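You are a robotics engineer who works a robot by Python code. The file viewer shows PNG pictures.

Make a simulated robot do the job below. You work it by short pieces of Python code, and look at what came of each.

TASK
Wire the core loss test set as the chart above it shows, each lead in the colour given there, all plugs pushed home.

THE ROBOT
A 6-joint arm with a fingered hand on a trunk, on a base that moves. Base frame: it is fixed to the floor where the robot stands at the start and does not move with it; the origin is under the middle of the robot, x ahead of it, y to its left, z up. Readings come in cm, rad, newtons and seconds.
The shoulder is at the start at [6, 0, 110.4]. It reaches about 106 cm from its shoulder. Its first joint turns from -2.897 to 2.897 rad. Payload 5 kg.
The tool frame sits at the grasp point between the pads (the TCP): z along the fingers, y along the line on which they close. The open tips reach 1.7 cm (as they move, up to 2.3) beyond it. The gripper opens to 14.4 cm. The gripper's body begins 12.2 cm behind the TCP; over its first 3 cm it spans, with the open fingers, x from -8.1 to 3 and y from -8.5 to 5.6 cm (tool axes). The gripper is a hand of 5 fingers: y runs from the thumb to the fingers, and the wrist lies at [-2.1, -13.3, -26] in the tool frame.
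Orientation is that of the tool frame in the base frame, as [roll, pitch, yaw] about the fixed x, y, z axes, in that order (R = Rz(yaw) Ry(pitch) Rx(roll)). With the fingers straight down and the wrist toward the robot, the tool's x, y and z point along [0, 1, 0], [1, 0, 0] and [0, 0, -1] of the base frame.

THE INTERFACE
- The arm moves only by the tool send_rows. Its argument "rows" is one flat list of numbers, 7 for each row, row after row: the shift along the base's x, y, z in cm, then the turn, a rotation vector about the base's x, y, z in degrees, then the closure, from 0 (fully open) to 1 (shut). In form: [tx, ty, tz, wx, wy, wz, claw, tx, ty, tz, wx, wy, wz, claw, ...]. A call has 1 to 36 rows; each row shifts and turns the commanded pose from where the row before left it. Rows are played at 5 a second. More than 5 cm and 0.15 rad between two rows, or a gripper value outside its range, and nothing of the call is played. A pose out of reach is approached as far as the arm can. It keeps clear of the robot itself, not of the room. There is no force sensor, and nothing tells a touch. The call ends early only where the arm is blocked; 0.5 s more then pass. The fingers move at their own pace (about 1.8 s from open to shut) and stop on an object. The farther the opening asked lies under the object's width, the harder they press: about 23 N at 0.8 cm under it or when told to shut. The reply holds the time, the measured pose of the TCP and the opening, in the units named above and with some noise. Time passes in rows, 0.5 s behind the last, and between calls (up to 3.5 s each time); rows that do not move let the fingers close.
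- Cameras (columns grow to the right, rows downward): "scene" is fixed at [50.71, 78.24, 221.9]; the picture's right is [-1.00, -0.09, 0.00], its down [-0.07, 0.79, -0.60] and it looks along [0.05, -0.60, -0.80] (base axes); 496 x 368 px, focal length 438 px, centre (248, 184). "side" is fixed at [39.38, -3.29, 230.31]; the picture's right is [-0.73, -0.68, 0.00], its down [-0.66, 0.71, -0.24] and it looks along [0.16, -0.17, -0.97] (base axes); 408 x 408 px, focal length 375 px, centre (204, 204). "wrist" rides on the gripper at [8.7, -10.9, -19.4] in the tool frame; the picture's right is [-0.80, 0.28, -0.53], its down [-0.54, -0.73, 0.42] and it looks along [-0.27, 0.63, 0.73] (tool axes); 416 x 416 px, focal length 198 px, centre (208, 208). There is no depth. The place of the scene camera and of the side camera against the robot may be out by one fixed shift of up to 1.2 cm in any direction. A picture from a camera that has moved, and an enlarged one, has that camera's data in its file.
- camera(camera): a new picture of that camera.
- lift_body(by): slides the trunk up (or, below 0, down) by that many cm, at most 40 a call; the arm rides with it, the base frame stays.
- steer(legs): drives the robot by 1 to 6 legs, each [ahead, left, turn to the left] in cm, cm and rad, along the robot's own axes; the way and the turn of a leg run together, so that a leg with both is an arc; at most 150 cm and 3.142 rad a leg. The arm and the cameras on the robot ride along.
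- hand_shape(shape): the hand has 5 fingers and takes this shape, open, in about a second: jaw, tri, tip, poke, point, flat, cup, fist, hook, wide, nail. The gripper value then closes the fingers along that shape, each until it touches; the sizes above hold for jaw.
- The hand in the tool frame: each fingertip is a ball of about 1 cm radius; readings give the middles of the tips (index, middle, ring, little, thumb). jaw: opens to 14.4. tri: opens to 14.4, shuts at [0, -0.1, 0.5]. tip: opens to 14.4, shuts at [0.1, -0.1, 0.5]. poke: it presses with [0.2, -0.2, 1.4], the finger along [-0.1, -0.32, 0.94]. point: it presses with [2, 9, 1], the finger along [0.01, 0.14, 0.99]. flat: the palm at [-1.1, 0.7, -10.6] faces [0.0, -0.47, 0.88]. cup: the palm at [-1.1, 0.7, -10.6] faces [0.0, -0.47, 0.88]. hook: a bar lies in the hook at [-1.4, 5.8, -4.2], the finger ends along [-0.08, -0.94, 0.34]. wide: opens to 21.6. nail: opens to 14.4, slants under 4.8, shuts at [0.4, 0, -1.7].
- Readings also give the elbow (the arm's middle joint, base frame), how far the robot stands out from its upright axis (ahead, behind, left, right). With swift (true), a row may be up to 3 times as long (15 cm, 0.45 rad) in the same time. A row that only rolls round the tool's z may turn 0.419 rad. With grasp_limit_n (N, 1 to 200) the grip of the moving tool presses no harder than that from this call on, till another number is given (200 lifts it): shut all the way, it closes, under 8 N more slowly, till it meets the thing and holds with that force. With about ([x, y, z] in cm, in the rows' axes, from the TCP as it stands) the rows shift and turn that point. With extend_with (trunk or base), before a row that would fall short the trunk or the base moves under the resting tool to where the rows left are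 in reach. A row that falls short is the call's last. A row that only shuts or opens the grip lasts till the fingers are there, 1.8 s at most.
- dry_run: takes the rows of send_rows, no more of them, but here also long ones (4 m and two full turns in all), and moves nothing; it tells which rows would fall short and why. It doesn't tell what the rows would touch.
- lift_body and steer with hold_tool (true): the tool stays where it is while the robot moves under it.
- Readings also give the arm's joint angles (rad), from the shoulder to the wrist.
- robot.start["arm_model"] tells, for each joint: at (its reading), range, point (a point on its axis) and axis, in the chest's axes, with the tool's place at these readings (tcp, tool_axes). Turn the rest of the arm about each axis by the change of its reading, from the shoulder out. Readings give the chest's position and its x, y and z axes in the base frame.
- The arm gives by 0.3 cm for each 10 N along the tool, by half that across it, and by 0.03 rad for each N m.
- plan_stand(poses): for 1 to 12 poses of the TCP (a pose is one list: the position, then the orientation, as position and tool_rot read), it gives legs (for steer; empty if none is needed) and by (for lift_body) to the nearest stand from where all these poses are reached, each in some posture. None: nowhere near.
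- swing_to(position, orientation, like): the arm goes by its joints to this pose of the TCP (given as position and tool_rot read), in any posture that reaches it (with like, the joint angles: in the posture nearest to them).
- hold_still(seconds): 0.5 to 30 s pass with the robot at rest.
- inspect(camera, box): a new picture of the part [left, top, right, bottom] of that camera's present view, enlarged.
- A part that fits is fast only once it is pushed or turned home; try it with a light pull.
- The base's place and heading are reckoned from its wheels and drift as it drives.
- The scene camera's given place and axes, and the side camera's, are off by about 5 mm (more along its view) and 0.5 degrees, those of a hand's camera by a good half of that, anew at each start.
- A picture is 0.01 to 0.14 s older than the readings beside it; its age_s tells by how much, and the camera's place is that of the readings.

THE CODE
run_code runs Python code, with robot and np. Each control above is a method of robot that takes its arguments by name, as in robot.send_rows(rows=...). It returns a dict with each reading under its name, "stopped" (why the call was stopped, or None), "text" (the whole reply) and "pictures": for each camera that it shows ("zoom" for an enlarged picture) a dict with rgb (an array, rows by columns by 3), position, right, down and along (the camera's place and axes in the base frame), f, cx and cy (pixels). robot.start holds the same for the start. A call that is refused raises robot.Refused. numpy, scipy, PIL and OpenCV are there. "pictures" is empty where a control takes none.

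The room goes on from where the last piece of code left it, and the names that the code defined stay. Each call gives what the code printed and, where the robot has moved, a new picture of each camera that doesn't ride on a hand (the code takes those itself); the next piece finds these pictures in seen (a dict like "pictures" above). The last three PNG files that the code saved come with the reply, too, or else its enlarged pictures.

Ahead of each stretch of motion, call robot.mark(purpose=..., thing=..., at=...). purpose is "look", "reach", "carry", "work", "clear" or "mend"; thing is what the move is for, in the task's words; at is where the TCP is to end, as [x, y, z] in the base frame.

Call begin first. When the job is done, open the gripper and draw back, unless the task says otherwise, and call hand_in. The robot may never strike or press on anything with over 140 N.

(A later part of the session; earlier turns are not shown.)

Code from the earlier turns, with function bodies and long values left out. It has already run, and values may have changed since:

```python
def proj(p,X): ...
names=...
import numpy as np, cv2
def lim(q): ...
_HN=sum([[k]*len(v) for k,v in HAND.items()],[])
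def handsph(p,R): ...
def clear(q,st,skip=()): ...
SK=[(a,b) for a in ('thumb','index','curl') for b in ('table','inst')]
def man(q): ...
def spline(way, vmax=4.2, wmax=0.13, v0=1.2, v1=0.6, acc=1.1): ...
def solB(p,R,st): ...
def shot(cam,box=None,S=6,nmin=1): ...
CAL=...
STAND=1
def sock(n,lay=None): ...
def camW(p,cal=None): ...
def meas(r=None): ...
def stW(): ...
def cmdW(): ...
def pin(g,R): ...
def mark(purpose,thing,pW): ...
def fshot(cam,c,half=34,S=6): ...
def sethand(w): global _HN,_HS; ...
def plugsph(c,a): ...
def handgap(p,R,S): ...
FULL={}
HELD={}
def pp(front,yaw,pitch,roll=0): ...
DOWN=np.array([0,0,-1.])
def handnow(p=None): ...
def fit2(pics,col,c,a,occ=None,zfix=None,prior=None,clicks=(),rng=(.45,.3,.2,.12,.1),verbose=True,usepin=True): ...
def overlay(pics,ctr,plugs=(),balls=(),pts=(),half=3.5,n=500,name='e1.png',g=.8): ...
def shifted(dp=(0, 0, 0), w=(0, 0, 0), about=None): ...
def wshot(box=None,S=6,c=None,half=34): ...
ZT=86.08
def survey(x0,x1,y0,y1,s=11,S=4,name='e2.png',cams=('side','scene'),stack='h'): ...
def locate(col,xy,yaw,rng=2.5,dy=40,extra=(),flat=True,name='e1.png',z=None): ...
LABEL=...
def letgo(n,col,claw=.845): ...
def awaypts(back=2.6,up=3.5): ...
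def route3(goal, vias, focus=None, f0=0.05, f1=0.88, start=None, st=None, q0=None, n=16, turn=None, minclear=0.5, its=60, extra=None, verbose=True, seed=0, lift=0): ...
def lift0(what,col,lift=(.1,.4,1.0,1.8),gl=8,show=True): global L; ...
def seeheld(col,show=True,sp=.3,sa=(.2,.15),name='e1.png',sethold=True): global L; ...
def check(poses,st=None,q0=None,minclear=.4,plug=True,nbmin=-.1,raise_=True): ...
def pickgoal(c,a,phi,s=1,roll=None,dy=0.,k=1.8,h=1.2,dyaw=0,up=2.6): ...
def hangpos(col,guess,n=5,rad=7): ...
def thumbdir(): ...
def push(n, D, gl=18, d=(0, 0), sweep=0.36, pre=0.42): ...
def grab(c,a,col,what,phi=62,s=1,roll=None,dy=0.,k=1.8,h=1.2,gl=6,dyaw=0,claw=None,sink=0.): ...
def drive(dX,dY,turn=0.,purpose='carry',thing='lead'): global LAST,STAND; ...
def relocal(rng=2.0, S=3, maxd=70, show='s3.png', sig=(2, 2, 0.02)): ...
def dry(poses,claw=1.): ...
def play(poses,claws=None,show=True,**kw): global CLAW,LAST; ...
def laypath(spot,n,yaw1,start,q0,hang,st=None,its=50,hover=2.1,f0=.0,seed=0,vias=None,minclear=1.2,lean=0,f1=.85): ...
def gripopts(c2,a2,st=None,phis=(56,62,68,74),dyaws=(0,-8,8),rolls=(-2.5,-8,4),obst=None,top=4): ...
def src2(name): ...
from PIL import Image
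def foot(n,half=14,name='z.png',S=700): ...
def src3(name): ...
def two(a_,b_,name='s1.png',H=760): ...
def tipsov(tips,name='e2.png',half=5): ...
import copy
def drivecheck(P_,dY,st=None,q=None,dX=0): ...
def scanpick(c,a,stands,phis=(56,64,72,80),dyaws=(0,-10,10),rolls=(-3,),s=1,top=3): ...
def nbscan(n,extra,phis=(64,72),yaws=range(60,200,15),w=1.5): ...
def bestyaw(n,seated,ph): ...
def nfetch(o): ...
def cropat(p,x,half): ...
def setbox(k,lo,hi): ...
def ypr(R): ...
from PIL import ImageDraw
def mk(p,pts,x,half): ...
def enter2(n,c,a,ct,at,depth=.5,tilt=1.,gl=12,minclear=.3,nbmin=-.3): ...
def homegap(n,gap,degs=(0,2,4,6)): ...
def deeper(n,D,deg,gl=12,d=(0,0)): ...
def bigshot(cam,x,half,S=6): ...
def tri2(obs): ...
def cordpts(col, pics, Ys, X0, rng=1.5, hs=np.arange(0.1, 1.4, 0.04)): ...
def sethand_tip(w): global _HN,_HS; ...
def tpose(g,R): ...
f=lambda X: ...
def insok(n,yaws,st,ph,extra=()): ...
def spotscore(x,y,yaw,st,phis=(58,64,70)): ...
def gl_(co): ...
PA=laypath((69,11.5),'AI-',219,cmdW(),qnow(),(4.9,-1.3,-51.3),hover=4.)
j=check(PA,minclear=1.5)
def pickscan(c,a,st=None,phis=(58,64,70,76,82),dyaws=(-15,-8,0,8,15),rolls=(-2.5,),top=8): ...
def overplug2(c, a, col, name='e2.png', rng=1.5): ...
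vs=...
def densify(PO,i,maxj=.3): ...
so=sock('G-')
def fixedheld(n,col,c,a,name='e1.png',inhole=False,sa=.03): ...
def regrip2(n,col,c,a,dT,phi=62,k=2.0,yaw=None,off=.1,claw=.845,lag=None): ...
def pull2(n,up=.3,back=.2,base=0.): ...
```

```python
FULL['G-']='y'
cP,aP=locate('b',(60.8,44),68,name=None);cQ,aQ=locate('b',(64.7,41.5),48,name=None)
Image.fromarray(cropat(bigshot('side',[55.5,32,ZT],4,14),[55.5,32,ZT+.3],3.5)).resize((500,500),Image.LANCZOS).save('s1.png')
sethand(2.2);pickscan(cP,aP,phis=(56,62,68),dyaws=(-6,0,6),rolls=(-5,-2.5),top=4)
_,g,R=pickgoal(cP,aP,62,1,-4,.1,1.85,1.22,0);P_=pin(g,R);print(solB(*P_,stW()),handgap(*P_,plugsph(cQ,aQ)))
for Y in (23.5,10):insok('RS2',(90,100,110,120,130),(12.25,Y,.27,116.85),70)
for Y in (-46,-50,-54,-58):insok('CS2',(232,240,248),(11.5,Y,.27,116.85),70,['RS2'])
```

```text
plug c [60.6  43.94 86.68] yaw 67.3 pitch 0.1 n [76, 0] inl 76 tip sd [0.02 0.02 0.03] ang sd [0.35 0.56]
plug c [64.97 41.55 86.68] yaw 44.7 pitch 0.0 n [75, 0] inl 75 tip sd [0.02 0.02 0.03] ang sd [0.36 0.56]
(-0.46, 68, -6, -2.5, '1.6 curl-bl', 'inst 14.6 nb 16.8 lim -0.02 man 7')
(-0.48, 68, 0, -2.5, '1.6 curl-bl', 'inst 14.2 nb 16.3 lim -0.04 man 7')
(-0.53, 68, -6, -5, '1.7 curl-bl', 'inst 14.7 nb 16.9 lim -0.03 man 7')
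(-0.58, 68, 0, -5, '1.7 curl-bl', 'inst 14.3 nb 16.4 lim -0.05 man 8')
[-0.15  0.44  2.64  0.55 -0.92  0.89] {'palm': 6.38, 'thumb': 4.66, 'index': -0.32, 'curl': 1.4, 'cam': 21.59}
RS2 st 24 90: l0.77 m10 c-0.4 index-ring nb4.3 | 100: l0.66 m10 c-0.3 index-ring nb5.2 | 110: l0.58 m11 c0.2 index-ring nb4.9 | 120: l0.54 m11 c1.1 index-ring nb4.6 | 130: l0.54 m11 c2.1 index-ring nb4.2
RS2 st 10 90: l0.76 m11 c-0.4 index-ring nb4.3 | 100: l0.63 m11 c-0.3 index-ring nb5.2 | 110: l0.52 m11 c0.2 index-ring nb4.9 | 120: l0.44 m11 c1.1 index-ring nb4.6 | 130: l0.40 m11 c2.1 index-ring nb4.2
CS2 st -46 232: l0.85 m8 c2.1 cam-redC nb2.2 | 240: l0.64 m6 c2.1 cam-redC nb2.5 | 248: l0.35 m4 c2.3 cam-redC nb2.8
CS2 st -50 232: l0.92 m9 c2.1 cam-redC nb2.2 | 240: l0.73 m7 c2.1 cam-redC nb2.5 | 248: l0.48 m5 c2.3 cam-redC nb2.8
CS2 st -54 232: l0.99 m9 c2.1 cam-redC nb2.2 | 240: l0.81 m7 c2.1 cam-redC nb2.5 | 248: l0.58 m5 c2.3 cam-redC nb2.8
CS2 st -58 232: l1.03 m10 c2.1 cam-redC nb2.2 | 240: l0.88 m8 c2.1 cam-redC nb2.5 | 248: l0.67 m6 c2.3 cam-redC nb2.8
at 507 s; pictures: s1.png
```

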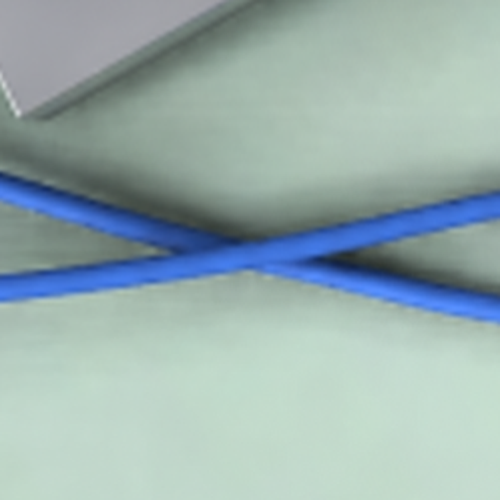

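```python
st8=(11.5,8,.27,116.9);sethand(2.2);pickscan(cP,aP,st=st8,phis=(56,62,68),dyaws=(-6,0,6),rolls=(-5,),top=3)
src2('restheight')
for dyw in (-12,-6,0,6):
    for ro,h in ((-5,1.27),(-8,1.3),(-11,1.35)):
        sethand(1.9);_,g,R=pickgoal(cP,aP,62,1,ro,.15,1.85,h,dyw);P_=pin(g,R);Hs=handsph(*P_);low={k:round(float(min(s_[2]-s_[3] for s_,n_ in zip(Hs,_HN) if n_==k)-ZT),2) for k in ('thumb','index')}
        print(dyw,ro,h,handgap(*P_,plugsph(cQ,aQ))['index'],low)
```

```text
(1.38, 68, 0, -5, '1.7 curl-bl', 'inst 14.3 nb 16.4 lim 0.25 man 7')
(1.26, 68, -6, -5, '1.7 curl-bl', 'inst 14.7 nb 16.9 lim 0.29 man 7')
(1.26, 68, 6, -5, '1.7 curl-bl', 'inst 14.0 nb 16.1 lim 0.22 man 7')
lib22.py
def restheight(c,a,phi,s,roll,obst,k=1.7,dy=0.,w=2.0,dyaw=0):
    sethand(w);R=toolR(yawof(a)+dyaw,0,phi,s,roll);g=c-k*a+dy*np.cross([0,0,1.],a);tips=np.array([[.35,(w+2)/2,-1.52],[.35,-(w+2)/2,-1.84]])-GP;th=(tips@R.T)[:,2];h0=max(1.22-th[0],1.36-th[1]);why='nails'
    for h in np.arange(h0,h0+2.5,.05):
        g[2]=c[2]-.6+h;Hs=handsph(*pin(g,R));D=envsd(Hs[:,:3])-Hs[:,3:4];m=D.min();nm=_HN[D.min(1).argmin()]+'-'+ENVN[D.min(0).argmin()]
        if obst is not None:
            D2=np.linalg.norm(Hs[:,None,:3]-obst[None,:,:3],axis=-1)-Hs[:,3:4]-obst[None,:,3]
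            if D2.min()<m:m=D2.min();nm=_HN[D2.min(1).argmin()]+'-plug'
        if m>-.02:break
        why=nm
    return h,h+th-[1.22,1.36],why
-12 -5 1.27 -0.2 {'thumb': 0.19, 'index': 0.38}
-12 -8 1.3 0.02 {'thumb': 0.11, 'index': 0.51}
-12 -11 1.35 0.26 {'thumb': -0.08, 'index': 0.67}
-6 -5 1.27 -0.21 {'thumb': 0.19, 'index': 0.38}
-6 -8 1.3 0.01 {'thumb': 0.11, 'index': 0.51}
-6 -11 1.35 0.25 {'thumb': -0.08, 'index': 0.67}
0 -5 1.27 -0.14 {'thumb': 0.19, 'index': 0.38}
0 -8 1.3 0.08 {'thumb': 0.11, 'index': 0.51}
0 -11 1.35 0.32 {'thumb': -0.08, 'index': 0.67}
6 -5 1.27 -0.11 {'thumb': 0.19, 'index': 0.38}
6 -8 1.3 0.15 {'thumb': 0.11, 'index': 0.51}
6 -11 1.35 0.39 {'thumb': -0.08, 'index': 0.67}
at 507 s; pictures: none, as the robot has not moved
```

```python
st=stW();DY=8-st[1];DX=11.5-st[0]
goal,g,R=pickgoal(cP,aP,68,1,-6,.15,1.85,1.27,3,up=6.);goal=(goal[0]-[DX,DY,0],goal[1]);sethand(2.2)
v=awaypts(1.0,5.)
way=route3(goal,v+[np.array([79,47,104.]),np.array([67,55,100.])],f0=.2,minclear=2.)
PO=spline([cmdW()]+way,vmax=3.8);i=check(PO,plug=False,minclear=1.);Q_=np.array(i['qs']);print('q2 min %.2f q3 max %.2f |q5| min %.2f'%(Q_[:,1].min(),Q_[:,2].max(),np.abs(Q_[:,4]).min()))
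PO=densify(PO,i);r=dry(PO,.86);assert r['text'].startswith('every row')
letgo('G-','y');mark('clear','plug in '+LABEL['G-'],PO[3][0]);play(PO[:4],.86)
two(shot('side',[10,160,140,290],4)['rgb'],shot('wrist',None,2)['rgb'],H=600)
```

```text
turn -2 [ -3. -11. -18.   1.  -1.  -5.  -0.   0.   9.] cost 30.5 n 18 lim 0.2 man 5.7 jump 0.24 clear (np.float64(4.1), 'index', 'fins', 0) q [-0.58  0.34  2.37  1.39 -0.68  0.14]
n 18 lim 0.20 man 5.7 jump 0.24 clear 4.1 index-fins@0 seated 1.1 plug 9.0
q2 min 0.24 q3 max 2.37 |q5| min 0.60
every row is in reach
fingertips at the last pose, as now bent (base frame): [[77.9, 36.0, 93.4], [73.6, 34.2, 98.8], [71.9, 32.4, 98.8], [70.6, 31.0, 98.8], [75.5, 37.6, 93.2]]
t 509.7 pinch [ 81.86  45.51 102.69] err [ 0.3   0.62 -0.08] [-0.1  -0.27 -0.36] w 1.97 tips [0.38, 2.1, -1.54] [0.29, -2.28, -1.78] q [-0.37  0.98  1.05  2.65 -1.84 -1.6 ] z 116.9
at 510 s; pictures: scene, side, s1.png
```

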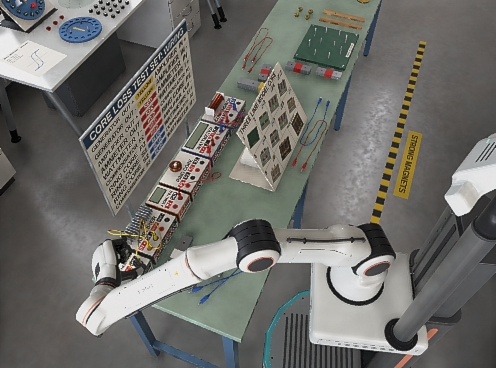

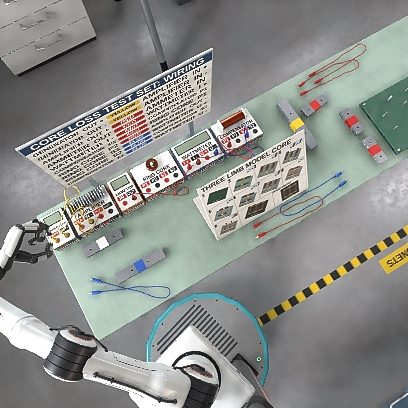

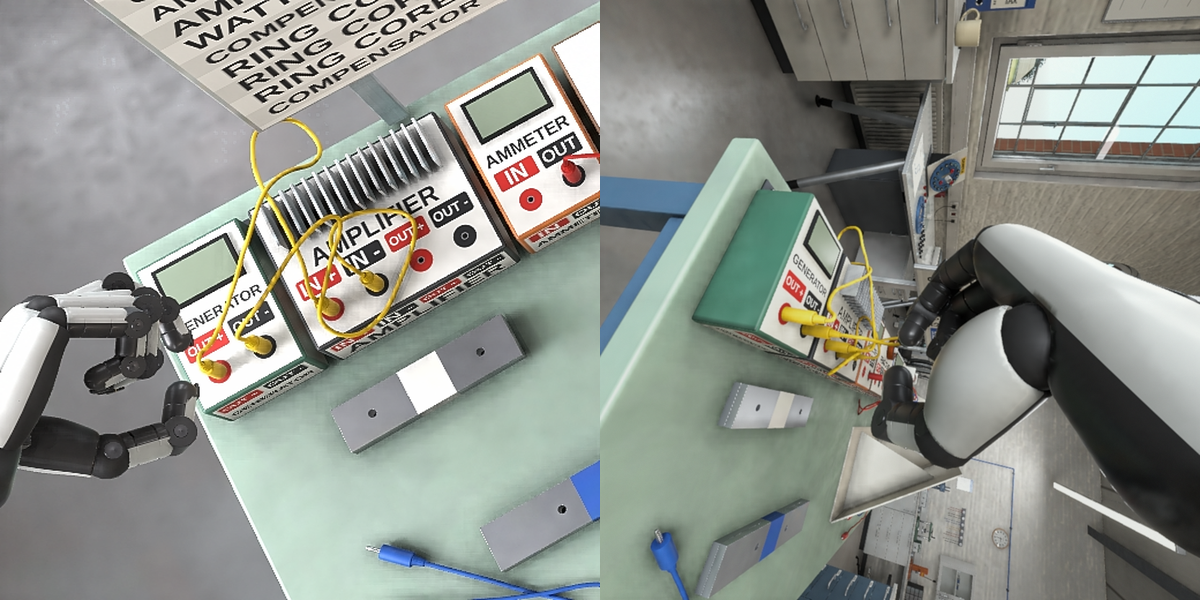

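```python
mark('reach','blue lead, first plug',pin(g,R)[0]);play(PO[4:],.865)
r_=drive(DX,DY,purpose='reach',thing='blue lead, first plug')
r_=relocal(rng=2.,S=3,maxd=70,show=None);print(stW())
cw,aw=overplug2(cP,aP,'b',rng=2.5)
```

```text
t 512.9 pinch [60.46 58.56 93.56] err [-0.01  0.57  0.21] [ 0.19  0.18 -0.07] w 1.97 tips [0.38, 2.1, -1.54] [0.29, -2.28, -1.78] q [-0.59  0.34  2.35  1.42 -0.67  0.11] z 116.83
stopped None base [ 11.32   8.41   0.27 116.85]
t 514.4 pinch [59.72 43.29 93.56] err [-0.68  0.85  0.21] [0.22 0.28 0.38] w 1.97 tips [0.38, 2.1, -1.54] [0.29, -2.28, -1.78] q [-0.58  0.34  2.35  1.42 -0.67  0.1 ] z 116.85
['AO+', 'MI', 'RP1', 'RP2', 'RS1', 'RS2'] [15.1 31.5  7.2  4.   1.3  4.6] stand [-0.16 -7.25  0.09] [ 10.31   2.2    0.36 116.85]
too few sockets []
(np.float64(10.311906392633432), np.float64(2.2004036354627745), np.float64(0.35630553942938753), np.float64(116.84999999999998))
plug c [62.94 41.39 86.68] yaw 40.9 pitch -0.0 n [4] inl 4 tip sd [1.29 1.57 0.03] ang sd [4.84 0.58]
offset [ 2.34 -2.55  0.  ] dyaw -26.3
at 514 s; pictures: scene, side, e2.png
```

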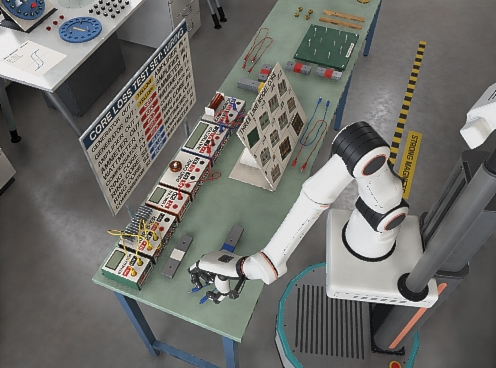

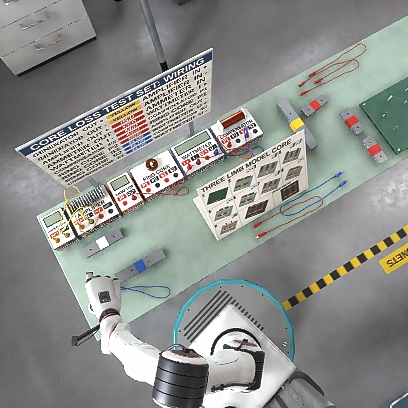

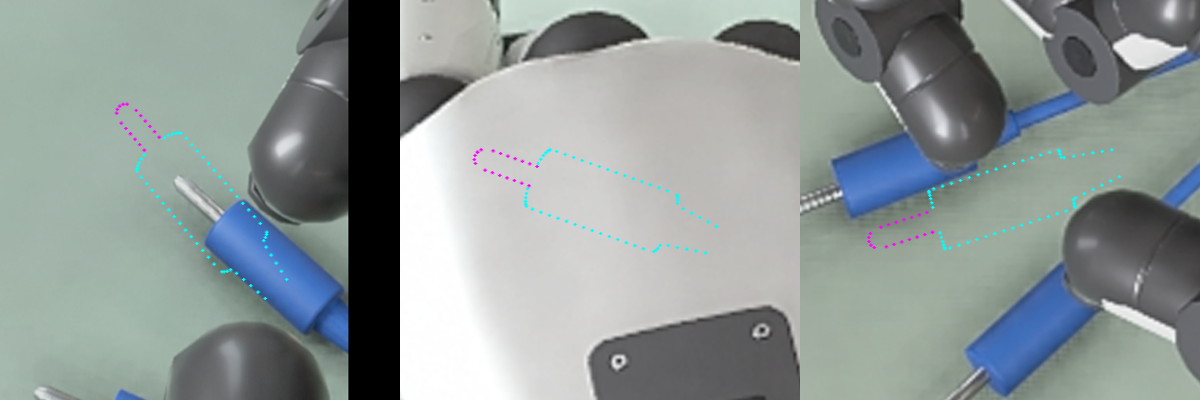

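```python
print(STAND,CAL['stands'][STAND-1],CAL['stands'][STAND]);src2('relocal')
CAL['stands'][STAND]=np.array(CAL['stands'][STAND-1]).copy();print(stW())
def sockview(name='s1.png',S=2):
    w=wshot(box=[0,0,416,416],S=S);pw=camW(w);im=Image.fromarray(w['rgb'].copy());d=ImageDraw.Draw(im)
    for n in names:
        if (sock(n)-pw['position'])@pw['along']>3:
            u,v=proj(pw,sock(n));d.ellipse([u-2,v-2,u+2,v+2],fill=(0,255,0))
    im.save(name)
sockview()
cw,aw=overplug2(cP,aP,'b',rng=2.)
```

```text
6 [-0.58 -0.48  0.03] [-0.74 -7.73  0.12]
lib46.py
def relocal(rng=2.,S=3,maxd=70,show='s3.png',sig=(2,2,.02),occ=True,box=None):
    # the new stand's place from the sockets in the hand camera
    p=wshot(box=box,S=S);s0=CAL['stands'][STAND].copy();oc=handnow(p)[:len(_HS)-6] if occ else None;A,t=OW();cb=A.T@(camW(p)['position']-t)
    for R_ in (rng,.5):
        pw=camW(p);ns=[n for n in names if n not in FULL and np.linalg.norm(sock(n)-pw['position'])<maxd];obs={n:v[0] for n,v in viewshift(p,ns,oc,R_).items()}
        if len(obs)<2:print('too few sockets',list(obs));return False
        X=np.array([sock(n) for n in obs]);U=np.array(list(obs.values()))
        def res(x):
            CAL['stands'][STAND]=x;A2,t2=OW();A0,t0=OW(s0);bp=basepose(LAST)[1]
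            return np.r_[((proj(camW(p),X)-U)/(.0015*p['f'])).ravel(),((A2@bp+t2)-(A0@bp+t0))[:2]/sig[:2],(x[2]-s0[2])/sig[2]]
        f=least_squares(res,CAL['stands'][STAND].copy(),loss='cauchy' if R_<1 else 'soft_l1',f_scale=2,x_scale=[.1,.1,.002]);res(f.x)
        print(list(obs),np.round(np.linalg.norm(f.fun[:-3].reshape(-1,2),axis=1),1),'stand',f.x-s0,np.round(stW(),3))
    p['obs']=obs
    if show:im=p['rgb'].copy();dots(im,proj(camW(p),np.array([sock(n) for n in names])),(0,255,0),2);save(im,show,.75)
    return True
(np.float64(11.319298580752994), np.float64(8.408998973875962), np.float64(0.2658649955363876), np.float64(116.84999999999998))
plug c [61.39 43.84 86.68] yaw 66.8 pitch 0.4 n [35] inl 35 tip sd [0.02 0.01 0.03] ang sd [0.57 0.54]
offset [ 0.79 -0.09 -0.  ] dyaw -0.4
at 514 s; pictures: s1.png, e2.png
```

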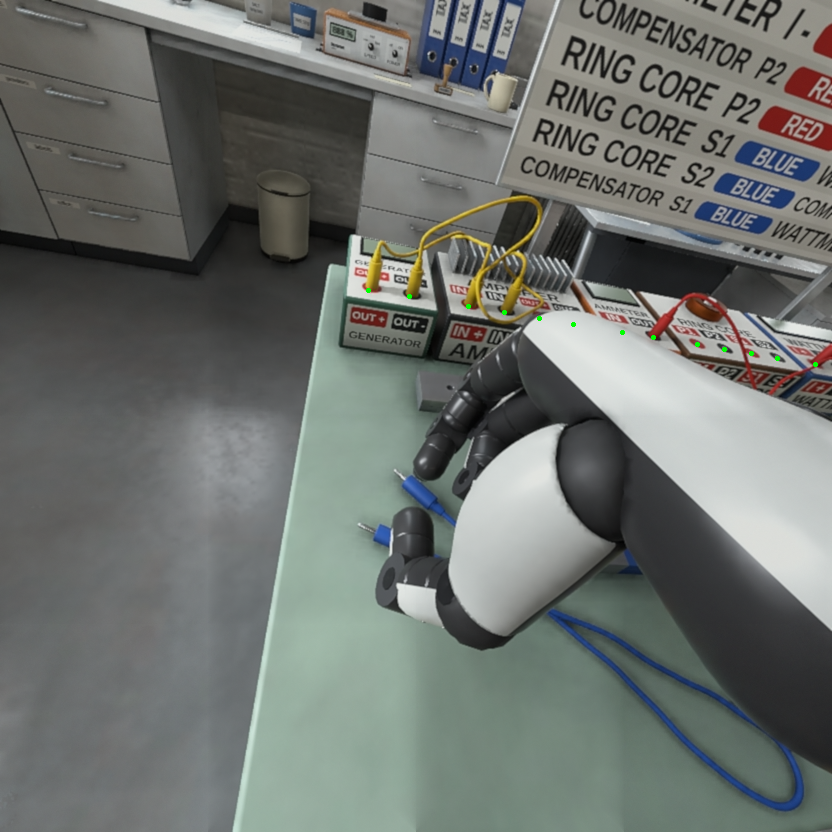

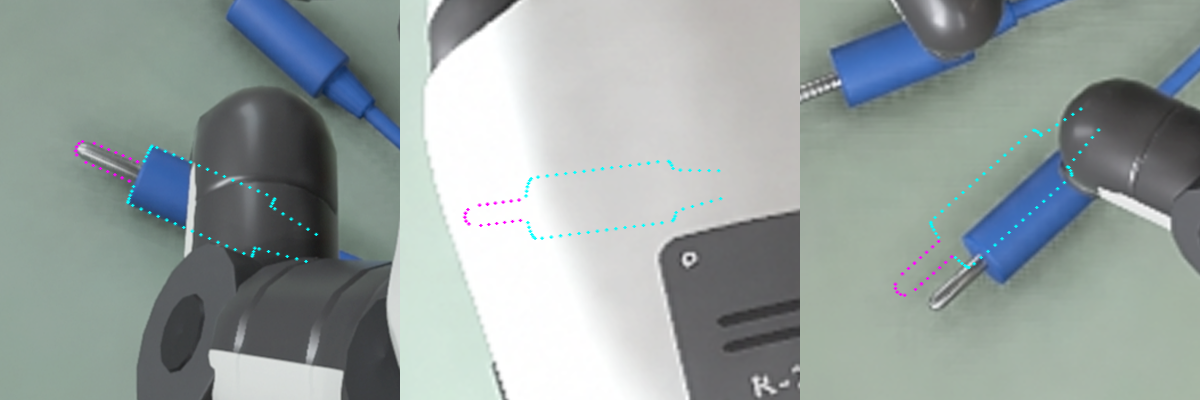

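```python
goal,g,R=pickgoal(cw,aw,68,1,-6,.15,1.85,1.27,3,up=2.2);sethand(1.9)
PO=spline([cmdW(),goal],vmax=1.6,v0=.8,v1=.5);check(PO,plug=False);play(PO,.868)
dz=meas()[0][2]-cmdW()[0][2];print('dz',dz)
cw,aw=overplug2(cw,aw,'b',rng=.8)
```

```text
n 4 lim 0.21 man 6.4 jump 0.06 clear 3.8 curl-bl@3 seated 15.7 plug 9.0
t 515.6 pinch [59.87 42.88 89.86] err [-0.67  0.69  0.31] [0.11 0.31 0.46] w 1.97 tips [0.38, 2.1, -1.54] [0.29, -2.28, -1.78] q [-0.58  0.44  2.34  1.29 -0.71  0.28] z 116.76
dz 0.3103577606588459
plug c [61.34 43.99 86.68] yaw 66.9 pitch 0.4 n [41] inl 39 tip sd [0.02 0.01 0.03] ang sd [0.51 0.54]
offset [-0.05  0.15 -0.  ] dyaw 0.1
at 516 s; pictures: scene, side, e2.png
```

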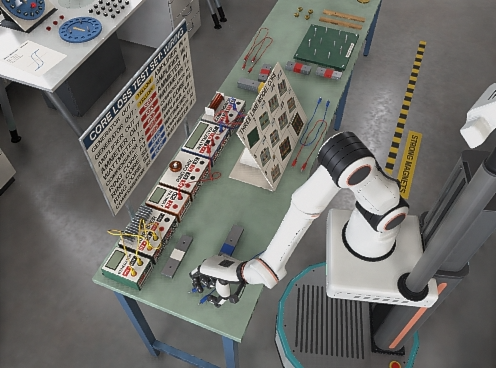

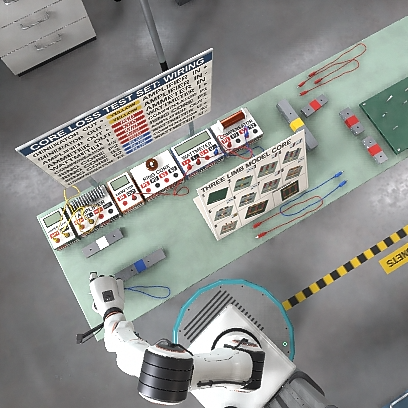

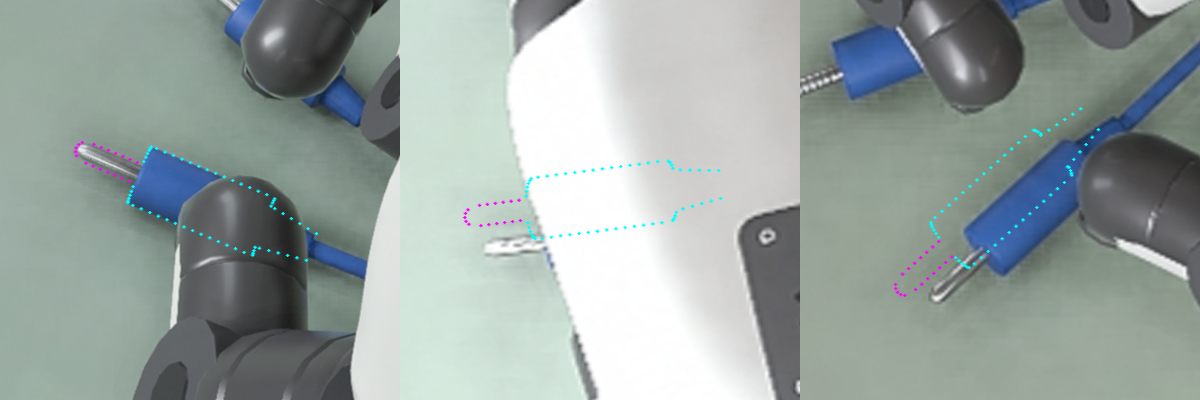

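```python
w2=wshot(c=cw-1.3*aw);oc=handnow(w2);oc[:,3]-=.1
c4,a4=fit2([w2],'b',cw-[0,0,.25],aw,zfix=ZT+.6-.25,wfree=(.001,.001),occ=oc);a4[2]=0
_,g,R=pickgoal(c4,a4,68,1,-6,.15,1.85,1.25,3);print(g,g[2]-ZT)
w_=grab(c4,a4,'b','blue lead, first plug',phi=68,s=1,roll=-6,dy=.15,k=1.85,h=1.25,dyaw=3,claw=.868)
r_=lift0('blue lead, first plug','b')
```

```text
plug c [61.49 43.94 86.43] yaw 66.6 pitch 0.4 n [41] inl 41 tip sd [0.02 0.01 0.03] ang sd [0.49 0.54]
[60.61 42.3  87.08] 0.9988669499914664
clear (np.float64(1.6), 'curl', 'bl', 2) lim 0.24
t 518.0 pinch [59.91 43.09 87.14] err [-0.71  0.79  0.06] [0.14 0.19 0.18] w 0.59 tips [0.42, 1.14, -1.59] [0.28, -1.52, -1.82] q [-0.58  0.52  2.32  1.25 -0.75  0.36] z 116.76
t 519.4 pinch [59.95 43.08 88.89] err [-0.67  0.78  0.01] [0.06 0.33 0.22] w 0.46 tips [0.45, 1.21, -1.62] [0.28, -1.52, -1.82] q [-0.58  0.47  2.33  1.29 -0.72  0.3 ] z 116.75
plug c [60.57 43.83 87.75] yaw 72.4 pitch -1.5 n [45, 7, 29] inl 80 tip sd [0.04 0.05 0.09] ang sd [0.75 1.15]
in hand: front [ 1.74 -0.15 -0.35] phi 69.8 side -2.7 grip at -1.76 offset [-0.27 -0.02  0.73]
at 519 s; pictures: scene, side, e1.png
```

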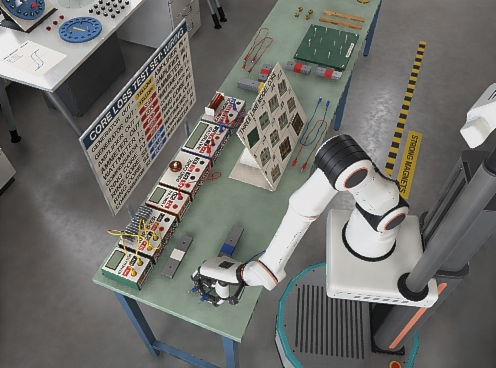

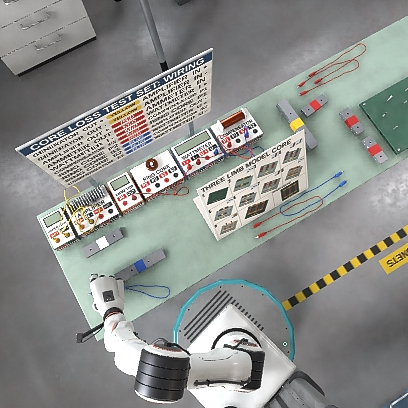

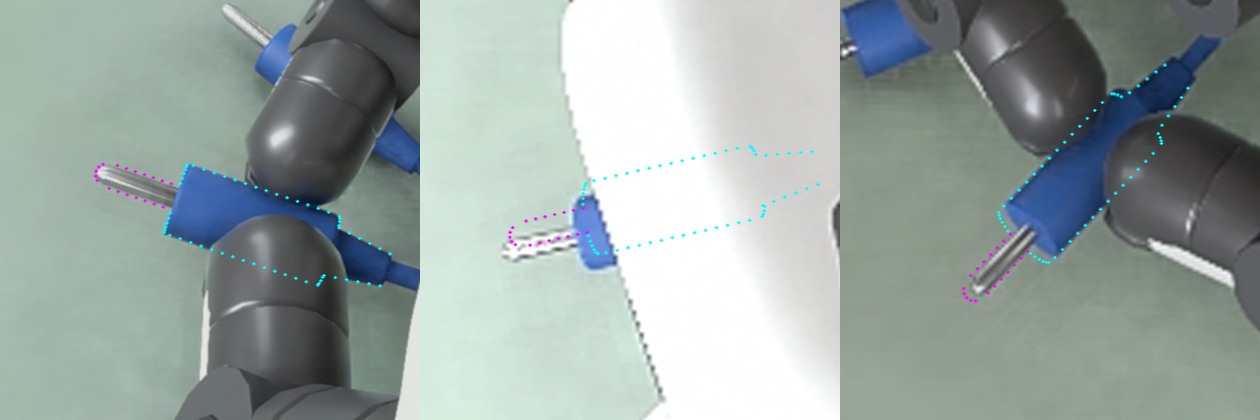

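```python
H0=copy.deepcopy(HELD);so=sock('RS2');sethand(2.2);st=stW()
Ys=list(range(32,3,-4));print('   ',Ys)
for x in (70,68,66,54,52,50,48):
    row=[]
    for y in Ys:
        yw=np.degrees(np.arctan2(y-so[1],x-so[0]));row.append('%4.1f/%4.1f/%4.1f'%tuple(spotscore(x,y,yw+d_,st,phis=(62,70)) for d_ in (-15,0,15)))
    print(x,' | '.join(row))
HELD.update(H0);sethand(.9)
```

```text
[32, 28, 24, 20, 16, 12, 8, 4]
70 -0.9/-1.0/-1.1 | -0.9/-1.0/-1.1 |  0.3/-0.7/-1.0 |  1.8/ 2.6/ 1.4 |  2.3/-0.3/-1.4 | -0.6/-4.7/-4.8 | -4.8/-5.5/-3.8 | -5.4/-4.5/-2.7
68 -0.4/-0.6/-0.5 | -0.5/-0.6/-0.4 | -0.2/-0.6/-0.4 |  0.1/ 1.1/ 1.1 |  1.0/-0.2/-1.4 | -0.6/-4.1/-4.7 | -4.0/-5.9/-3.8 | -6.1/-5.3/-3.4
66 -1.0/-0.9/-0.0 | -0.9/-0.9/ 0.2 | -0.9/-0.8/ 0.5 | -0.9/-0.5/ 0.8 |  0.4/ 0.1/-1.4 | -0.2/-3.4/-4.5 | -3.3/-5.3/-4.6 | -6.7/-4.8/-4.1
54 -0.8/-0.8/-0.5 | -0.8/-0.8/-0.6 | -0.8/-0.8/-0.6 | -0.8/-0.7/-0.4 | -0.8/-0.6/-0.2 | -0.8/-0.6/-0.8 |  0.9/-0.1/-2.7 | -2.1/-2.7/-4.3
52  0.1/ 0.4/ 1.0 |  0.2/ 0.4/ 1.0 |  0.3/ 0.5/ 0.9 |  0.3/ 0.7/ 0.9 |  0.4/ 0.9/ 0.9 |  0.5/ 1.1/ 0.5 |  2.1/ 1.2/-1.3 | -0.7/-1.4/-2.8
50 -0.2/ 0.7/ 1.3 |  0.1/ 0.9/ 1.3 |  0.7/ 1.3/ 1.3 |  0.7/ 1.3/ 1.3 |  1.4/ 1.3/ 1.3 |  2.2/ 1.6/ 1.4 |  3.1/ 2.4/ 0.2 |  0.4/-0.0/-1.2
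48 -0.6/ 0.9/ 1.6 | -0.2/ 1.1/ 1.8 |  0.3/ 1.0/ 1.8 |  1.0/ 1.5/ 1.8 |  1.9/ 1.9/ 1.8 |  2.9/ 2.5/ 1.8 |  3.0/ 3.8/ 1.7 |  1.8/ 1.5/ 0.3
at 519 s; pictures: none, as the robot has not moved
```

```python
x0=np.array([91.5,.8,93.5]);A_=bigshot('side',x0,5,14);B_=bigshot('scene',x0,5,14)
def ringpts(cx,cy,r,z):return [np.array([cx+r*np.cos(t),cy+r*np.sin(t),z]) for t in np.linspace(0,2*np.pi,24,endpoint=False)]
pts=ringpts(91.5,.8,2.5,93.2)+ringpts(91.5,.8,1.9,93.9)
two(mk(A_,pts,x0,4.5),mk(B_,pts,x0,4.5),H=500)
def ringgap(P_):
    Hs=handsph(*P_);d=np.c_[np.hypot(Hs[:,0]-91.5,Hs[:,1]-.8)-2.5,Hs[:,2]-94.];return float((np.linalg.norm(np.maximum(d,0),axis=1)+np.minimum(d.max(1),0)-Hs[:,3]).min())
for w_ in (.9,2.2):
    sethand(w_);print([(y,round(ringgap(pp(sock('RS2'),y,90)),2)) for y in (70,80,90,100,110,120)])
sethand(.9)
```

```text
[(70, 0.24), (80, 0.09), (90, -0.06), (100, -0.0), (110, 0.48), (120, 1.45)]
[(70, 0.25), (80, 0.07), (90, -0.06), (100, -0.07), (110, 0.25), (120, 1.13)]
at 519 s; pictures: s1.png
```

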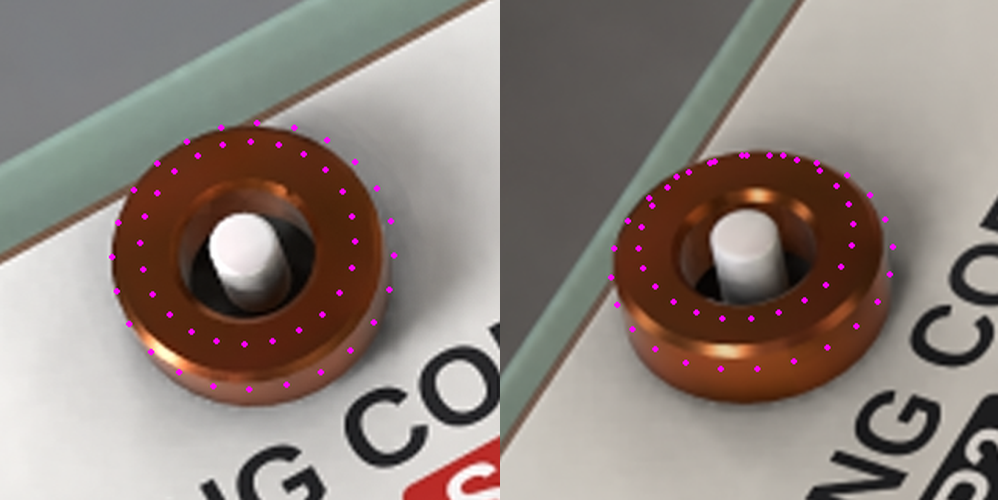

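```python
sethand(.9);st=stW()
G1=pp([66.5,44,141],72,58)
way=route3(G1,[np.array([61.8,44,97.]),np.array([63.5,43.5,113.]),np.array([65.8,43.8,130.])],focus=HELD['ct'],f0=.05,f1=.8,minclear=2.)
PO=spline([cmdW()]+way,vmax=3.4,v1=1.);i=check(PO,raise_=False)
def qinfo(i):
    Q_=np.array(i['qs']);print('  q2 min %.2f q3 max %.2f |q5| min %.2f'%(Q_[:,1].min(),Q_[:,2].max(),np.abs(Q_[:,4]).min()),'end',np.round(Q_[-1],2))
qinfo(i)
vs=[np.array(x,float) for x in ([70.4,20,135.5],[74,10,126],[79.5,0,113],[82,-3.8,102])]
PA=laypath((68.3,19.8),'RS2',123,G1,i['qs'][-1],(-1.5,-4.4,-51.3),hover=3.,vias=vs,f0=.3,f1=.9)
j=check(PA,q0=i['qs'][-1],raise_=False);qinfo(j)
for k,P_ in list(enumerate(PA))[::3]:print(k,np.round(P_[0]+P_[1]@HELD['ct'],1),ypr(P_[1]),np.round(j['qs'][k],2),'%.1f %s-%s'%clear(j['qs'][k],st,SK))
```

```text
Traceback (most recent call last):
  File "code335", line 3, in <module>
    way=route3(G1,[np.array([61.8,44,97.]),np.array([63.5,43.5,113.]),np.array([65.8,43.8,130.])],focus=HELD['ct'],f0=.05,f1=.8,minclear=2.)
  File "code94", line 29, in route3
    if i is None:raise RuntimeError('no route')
                 ^^^^^^^^^^^^^^^^^^^^^^^^^^^^^^
RuntimeError: no route
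at 519 s; pictures: none, as the robot has not moved
```

```python
for pos in ([65,42,141],[66,34,141],[69,24,140.5]):
    for yaw in (72,85,100,115,130,150):
        o=[]
        for pit in (45,60,75):
            P_=pp(pos,yaw,pit);q=solB(*P_,st);o.append('%d: %s'%(pit,'-' if q is None else 'q2 %.2f q3 %.1f q4 %.1f q5 %.2f l%.2f m%.0f'%(q[1],q[2],q[3],q[4],lim(q),man(q))))
        print(pos,yaw,' | '.join(o))
```

```text
[65, 42, 141] 72 45: q2 0.54 q3 0.6 q4 -3.0 q5 -2.56 l-0.11 m4 | 60: - | 75: -
[65, 42, 141] 85 45: q2 0.37 q3 0.9 q4 3.1 q5 -2.16 l-0.23 m7 | 60: q2 0.54 q3 0.7 q4 3.1 q5 -2.42 l-0.20 m5 | 75: q2 0.70 q3 0.5 q4 3.0 q5 -2.61 l-0.14 m4
[65, 42, 141] 100 45: q2 0.22 q3 1.1 q4 3.0 q5 -1.83 l-0.13 m8 | 60: q2 0.32 q3 1.0 q4 2.9 q5 -2.00 l-0.00 m8 | 75: q2 0.41 q3 1.0 q4 2.7 q5 -2.12 l0.13 m8
[65, 42, 141] 115 45: q2 0.10 q3 1.2 q4 3.0 q5 -1.56 l-0.13 m9 | 60: q2 0.15 q3 1.2 q4 2.8 q5 -1.66 l0.09 m9 | 75: q2 0.20 q3 1.3 q4 2.6 q5 -1.75 l0.29 m10
[65, 42, 141] 130 45: q2 0.02 q3 1.3 q4 3.1 q5 -1.34 l-0.23 m9 | 60: q2 0.01 q3 1.4 q4 2.8 q5 -1.35 l0.09 m10 | 75: q2 0.02 q3 1.5 q4 2.5 q5 -1.40 l0.38 m11
[65, 42, 141] 150 45: q2 -0.03 q3 1.4 q4 -2.9 q5 -1.19 l-0.03 m10 | 60: q2 -0.11 q3 1.5 q4 3.0 q5 -1.02 l-0.12 m10 | 75: q2 -0.17 q3 1.7 q4 2.5 q5 -0.94 l-0.02 m9
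[66, 34, 141] 72 45: q2 0.31 q3 1.0 q4 3.1 q5 -2.26 l-0.28 m7 | 60: q2 0.48 q3 0.8 q4 -3.1 q5 -2.55 l-0.26 m5 | 75: q2 0.63 q3 0.7 q4 -3.1 q5 -2.82 l-0.23 m4
[66, 34, 141] 85 45: q2 0.18 q3 1.1 q4 3.0 q5 -1.97 l-0.16 m9 | 60: q2 0.31 q3 1.0 q4 2.9 q5 -2.17 l-0.07 m8 | 75: q2 0.41 q3 1.0 q4 2.8 q5 -2.32 l0.02 m8
[66, 34, 141] 100 45: q2 0.06 q3 1.3 q4 3.0 q5 -1.68 l-0.11 m10 | 60: q2 0.14 q3 1.3 q4 2.8 q5 -1.82 l0.06 m10 | 75: q2 0.21 q3 1.3 q4 2.6 q5 -1.94 l0.22 m10
[66, 34, 141] 115 45: q2 -0.03 q3 1.4 q4 3.0 q5 -1.44 l-0.16 m10 | 60: q2 -0.01 q3 1.4 q4 2.8 q5 -1.51 l0.11 m11 | 75: q2 0.02 q3 1.5 q4 2.5 q5 -1.59 l0.34 m11
[66, 34, 141] 130 45: q2 -0.10 q3 1.4 q4 -3.1 q5 -1.26 l-0.25 m10 | 60: q2 -0.13 q3 1.5 q4 2.8 q5 -1.23 l0.06 m11 | 75: q2 -0.14 q3 1.7 q4 2.5 q5 -1.25 l0.31 m11
[66, 34, 141] 150 45: q2 -0.12 q3 1.5 q4 -2.7 q5 -1.19 l0.13 m10 | 60: q2 -0.23 q3 1.6 q4 -3.1 q5 -0.96 l-0.28 m9 | 75: q2 -0.31 q3 1.8 q4 2.6 q5 -0.81 l-0.02 m7
[69, 24, 140.5] 72 45: q2 0.17 q3 1.2 q4 3.0 q5 -1.99 l-0.16 m9 | 60: q2 0.30 q3 1.1 q4 3.0 q5 -2.20 l-0.09 m8 | 75: q2 0.41 q3 1.0 q4 2.9 q5 -2.37 l-0.02 m8
[69, 24, 140.5] 85 45: q2 0.06 q3 1.3 q4 3.0 q5 -1.74 l-0.10 m10 | 60: q2 0.15 q3 1.2 q4 2.8 q5 -1.90 l0.04 m10 | 75: q2 0.23 q3 1.3 q4 2.7 q5 -2.03 l0.17 m10
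[69, 24, 140.5] 100 45: q2 -0.04 q3 1.4 q4 3.0 q5 -1.49 l-0.12 m10 | 60: q2 0.00 q3 1.4 q4 2.7 q5 -1.58 l0.12 m11 | 75: q2 0.05 q3 1.5 q4 2.5 q5 -1.68 l0.32 m11
[69, 24, 140.5] 115 45: q2 -0.11 q3 1.5 q4 3.1 q5 -1.29 l-0.25 m10 | 60: q2 -0.12 q3 1.6 q4 2.8 q5 -1.29 l0.09 m11 | 75: q2 -0.12 q3 1.7 q4 2.5 q5 -1.34 l0.40 m12
[69, 24, 140.5] 130 45: q2 -0.14 q3 1.5 q4 -2.9 q5 -1.18 l-0.06 m10 | 60: q2 -0.22 q3 1.6 q4 2.9 q5 -1.04 l-0.11 m9 | 75: q2 -0.27 q3 1.8 q4 2.5 q5 -1.00 l0.05 m9
[69, 24, 140.5] 150 45: q2 -0.12 q3 1.5 q4 -2.5 q5 -1.24 l0.36 m10 | 60: q2 -0.27 q3 1.7 q4 -2.8 q5 -0.92 l0.04 m8 | 75: q2 -0.39 q3 1.9 q4 3.0 q5 -0.63 l-0.15 m5
at 519 s; pictures: none, as the robot has not moved
```

```python
G1=pp([64.3,43,141],106,80)
way=route3(G1,[np.array([61.8,44,97.]),np.array([63,43.5,113.]),np.array([64,43.2,130.])],focus=HELD['ct'],f0=.05,f1=.8,minclear=2.)
PO=spline([cmdW()]+way,vmax=3.4,v1=1.);i=check(PO,raise_=False)
def qinfo(i):
    Q_=np.array(i['qs']);print('  q2 min %.2f q3 max %.2f |q5| min %.2f'%(Q_[:,1].min(),Q_[:,2].max(),np.abs(Q_[:,4]).min()),'end',np.round(Q_[-1],2))
qinfo(i)
vs=[np.array(x,float) for x in ([70,21,135.5],[76.5,12,126],[80,1,113],[82,-3.8,102])]
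PA=laypath((68.2,20.6),'RS2',123,G1,i['qs'][-1],(1.,-3.5,-50.5),hover=3.,vias=vs,f0=.4,f1=.9)
j=check(PA,q0=i['qs'][-1],raise_=False);qinfo(j)
for k,P_ in list(enumerate(PA))[::3]:print(k,np.round(P_[0]+P_[1]@HELD['ct'],1),ypr(P_[1]),np.round(j['qs'][k],2),'%.1f %s-%s'%clear(j['qs'][k],st,SK))
```

```text
turn 36 [  0. -15.   3.   0.  -5.   2.  -3.   0.   0.] cost 29.6 n 19 lim 0.23 man 6.6 jump 0.24 clear (np.float64(4.9), 'curl', 'bl', 0) q [-0.78  0.36  1.11  2.62 -2.02 -2.17]
n 19 lim 0.23 man 6.6 jump 0.26 clear 4.9 curl-bl@0 seated 15.8 plug 3.1
  q2 min 0.23 q3 max 2.34 |q5| min 0.70 end [-0.78  0.36  1.11  2.62 -2.02 -2.17]
turn 17 [-8.  0. 14. -2.  1.  0. 11.  2. -9.] cost 25.3 n 17 lim 0.33 man 9.9 jump 0.29 clear (np.float64(3.4), 'index', 'ring', 16) q [ 0.35  0.61  2.15  0.57 -1.11 -1.12]
n 38 lim 0.24 man 9.2 jump 0.18 clear 3.4 index-ring@37 seated 5.1 plug 1.6
  q2 min -0.05 q3 max 2.24 |q5| min 1.00 end [ 0.35  0.61  2.15  0.57 -1.11 -1.12]
0 [ 64.3  43.  141. ] (106, 80, 0) [-0.78  0.36  1.11  2.62 -2.02 -2.17] 30.2 index-chart
3 [ 64.7  40.5 140.9] (106, 80, 0) [-0.75  0.29  1.2   2.6  -1.97 -2.19] 28.9 index-chart
6 [ 65.8  33.6 140.5] (106, 80, 0) [-0.66  0.13  1.42  2.53 -1.82 -2.24] 25.7 index-chart
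9 [ 66.8  26.6 140.1] (106, 80, 0) [-0.55 -0.    1.58  2.46 -1.66 -2.33] 24.0 index-chart
12 [ 67.2  24.1 140. ] (106, 80, 0) [-0.5  -0.05  1.63  2.44 -1.61 -2.36] 23.6 index-chart
15 [ 68.7  22.5 137.5] (106, 80, 0) [-0.45 -0.05  1.7   2.39 -1.52 -2.36] 21.5 index-chart
18 [ 72.4  18.1 132.2] (106, 80, 0) [-0.32 -0.03  1.81  2.27 -1.31 -2.36] 17.4 index-chart
21 [ 75.9  13.2 127.3] (106, 80, 0) [-0.18  0.01  1.89  2.12 -1.11 -2.34] 14.0 index-chart
24 [ 77.9   8.  121.8] (104, 85, 0) [-0.09  0.09  1.97  1.9  -1.06 -2.17] 11.7 index-chart
27 [ 79.4   2.8 115.7] (103, 83, 0) [-0.03  0.26  2.06  1.58 -1.21 -1.85] 10.4 index-chart
30 [ 80.8  -1.1 109.1] (114, 82, -1) [ 0.13  0.32  2.21  1.07 -1.13 -1.49] 7.1 thumb-card
33 [ 82.   -3.8 102.1] (122, 89, 0) [ 0.3   0.41  2.22  0.64 -1.   -1.24] 4.6 thumb-card
36 [83.2 -5.  96. ] (123, 90, 0) [ 0.34  0.58  2.16  0.57 -1.1  -1.13] 4.0 thumb-card
at 519 s; pictures: none, as the robot has not moved
```

```python
PALL=PO+PA[:14];r=dry(PALL);assert r['text'].startswith('every row')
mark('carry','blue lead to '+LABEL['RS2'],PA[-1][0]);play(PALL,1.0,grasp_limit_n=10)
r_=seeheld('b',show=False);pc,Rc=cmdW();cf=pc+Rc@HELD['ct'];print(cf)
hp=hangpos('b',cf+[0,-3.5,-50.5],n=3);print(hp,hp-cf)
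two(shot('scene',[150,130,300,300],3)['rgb'],shot('wrist',None,2)['rgb'],H=600)
```

```text
every row is in reach
fingertips at the last pose, as now bent (base frame): [[73.0, 3.2, 141.9], [71.4, 7.9, 146.5], [71.1, 7.6, 149.0], [70.8, 7.5, 150.8], [70.3, 3.5, 142.1]]
t 526.2 pinch [ 66.49  25.34 142.03] err [-0.62  0.79  0.18] [ 0.28  0.34 -0.39] w 0.37 tips [0.53, 1.06, -1.62] [0.3, -1.38, -1.9] q [-0.52 -0.04  1.61  2.46 -1.64 -2.35] z 116.76
plug c [ 67.17  24.12 139.83] yaw 98.9 pitch 78.0 n [50, 18, 0] inl 58 tip sd [0.11 0.06 0.19] ang sd [1.02 1.01]
in hand: front [ 1.84 -0.06 -0.34] phi 71.8 side -1.2 grip at -1.83 offset [-0.25  0.03  0.77]
[ 67.29  24.17 139.89]
scene 3 swing [0. 0. 0.]
side 3 swing [0. 0. 0.]
[61.23 23.13 86.13] [ -6.06  -1.04 -53.76]
at 532 s; pictures: scene, side, s1.png
```

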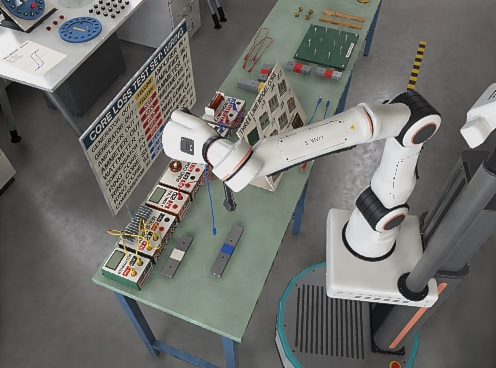

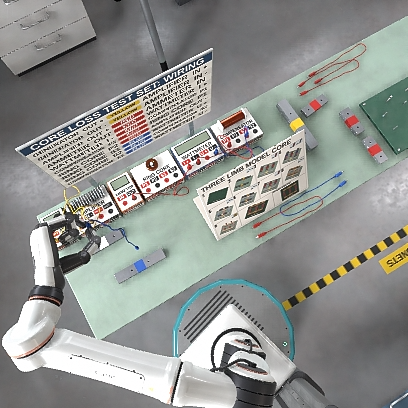

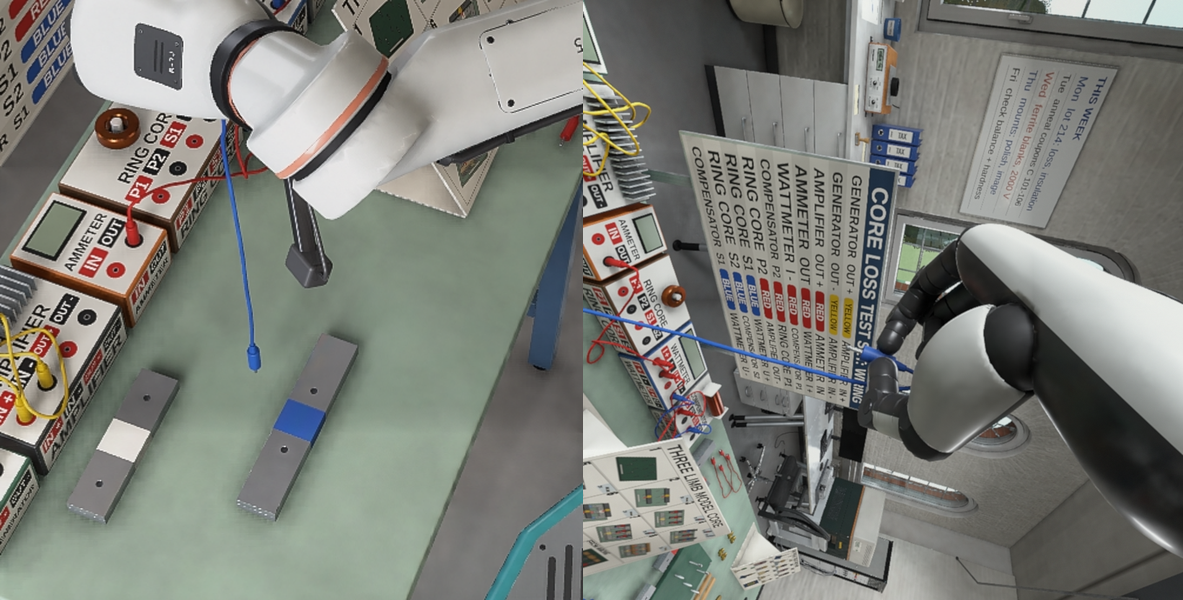

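```python
S0=dict(seen['scene'],cam='scene');S1=dict(seen['side'],cam='side')
x,e=tri2([(S0,(215.3,232.5)),(S1,(136.5,247))]);print(x,e)
PF_=[fshot(k,x) for k in ('side','scene')]
c5,a5=fit2(PF_,'b',x+[0,0,-1.3],DOWN,usepin=False,rng=(.6,.4,.25,.12));print(c5,c5-cf)
overlay(PF_,c5-1.3*a5,[(c5,a5)],half=4,n=400)
```

```text
[66.02 21.02 90.98] 0.33901047802085066
plug c [66.09 21.07 90.49] yaw 132.5 pitch 89.0 n [50, 58] inl 107 tip sd [0.02 0.02 0.03] ang sd [0.43 0.39]
[66.09 21.07 90.49] [ -1.2   -3.1  -49.41]
at 532 s; pictures: e1.png
```

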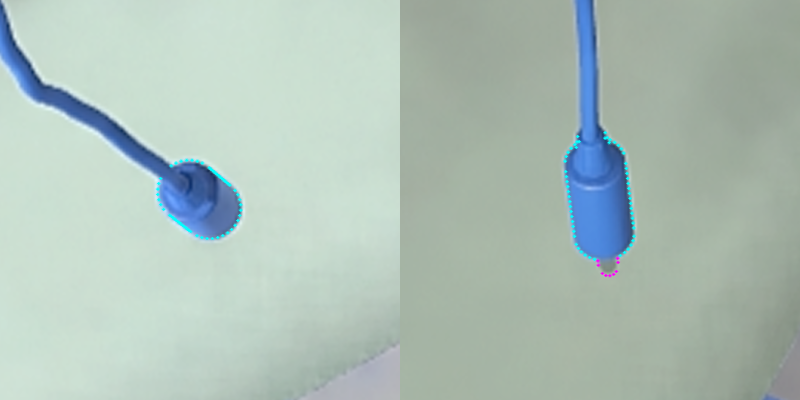

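```python
sethand(.9);goal=pp(so+[0,0,3.5],123,90)
vs=[np.array(x,float) for x in ([69.3,23.4,137],[72,19.7,132.5],[77.5,11,124],[80.3,1,112],[82,-3.8,102])]
way=route3(goal,vs,focus=HELD['ct'],f0=.4,f1=.9,minclear=2.)
PA=spline([cmdW()]+way,vmax=2.6,v0=.4,acc=.5);j=check(PA,minclear=1.5);qinfo(j)
play(PA,1.0,grasp_limit_n=10)
r_=seeheld('b',show=False)
two(shot('scene',[150,130,280,270],4)['rgb'],shot('side',[100,130,230,270],4)['rgb'],H=620);sockview('s2.png')
```

```text
turn 17 [-3.  2. 12. -1. -3.  2. 11.  0. -8.] cost 24.8 n 17 lim 0.34 man 9.1 jump 0.24 clear (np.float64(3.8), 'index', 'ring', 16) q [ 0.34  0.6   2.15  0.6  -1.12 -1.17]
n 27 lim 0.34 man 9.1 jump 0.16 clear 3.8 index-ring@26 seated 5.2 plug 2.1
  q2 min -0.04 q3 max 2.23 |q5| min 0.93 end [ 0.34  0.6   2.15  0.6  -1.12 -1.17]
t 537.9 pinch [82.53 -3.71 97.67] err [-0.34  0.74  0.23] [-0.14  0.24 -0.47] w 0.34 tips [0.53, 1.06, -1.62] [0.43, -1.32, -1.83] q [ 0.31  0.59  2.17  0.64 -1.13 -1.18] z 116.8
plug c [83.17 -5.48 95.64] yaw -43.9 pitch 87.1 n [48, 22, 0] inl 65 tip sd [0.17 0.08 0.19] ang sd [1.19 2.15]
in hand: front [ 1.84 -0.13 -0.39] phi 69.0 side -0.6 grip at -1.84 offset [-0.24 -0.06  0.63]
at 539 s; pictures: scene, side, s1.png, s2.png
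```

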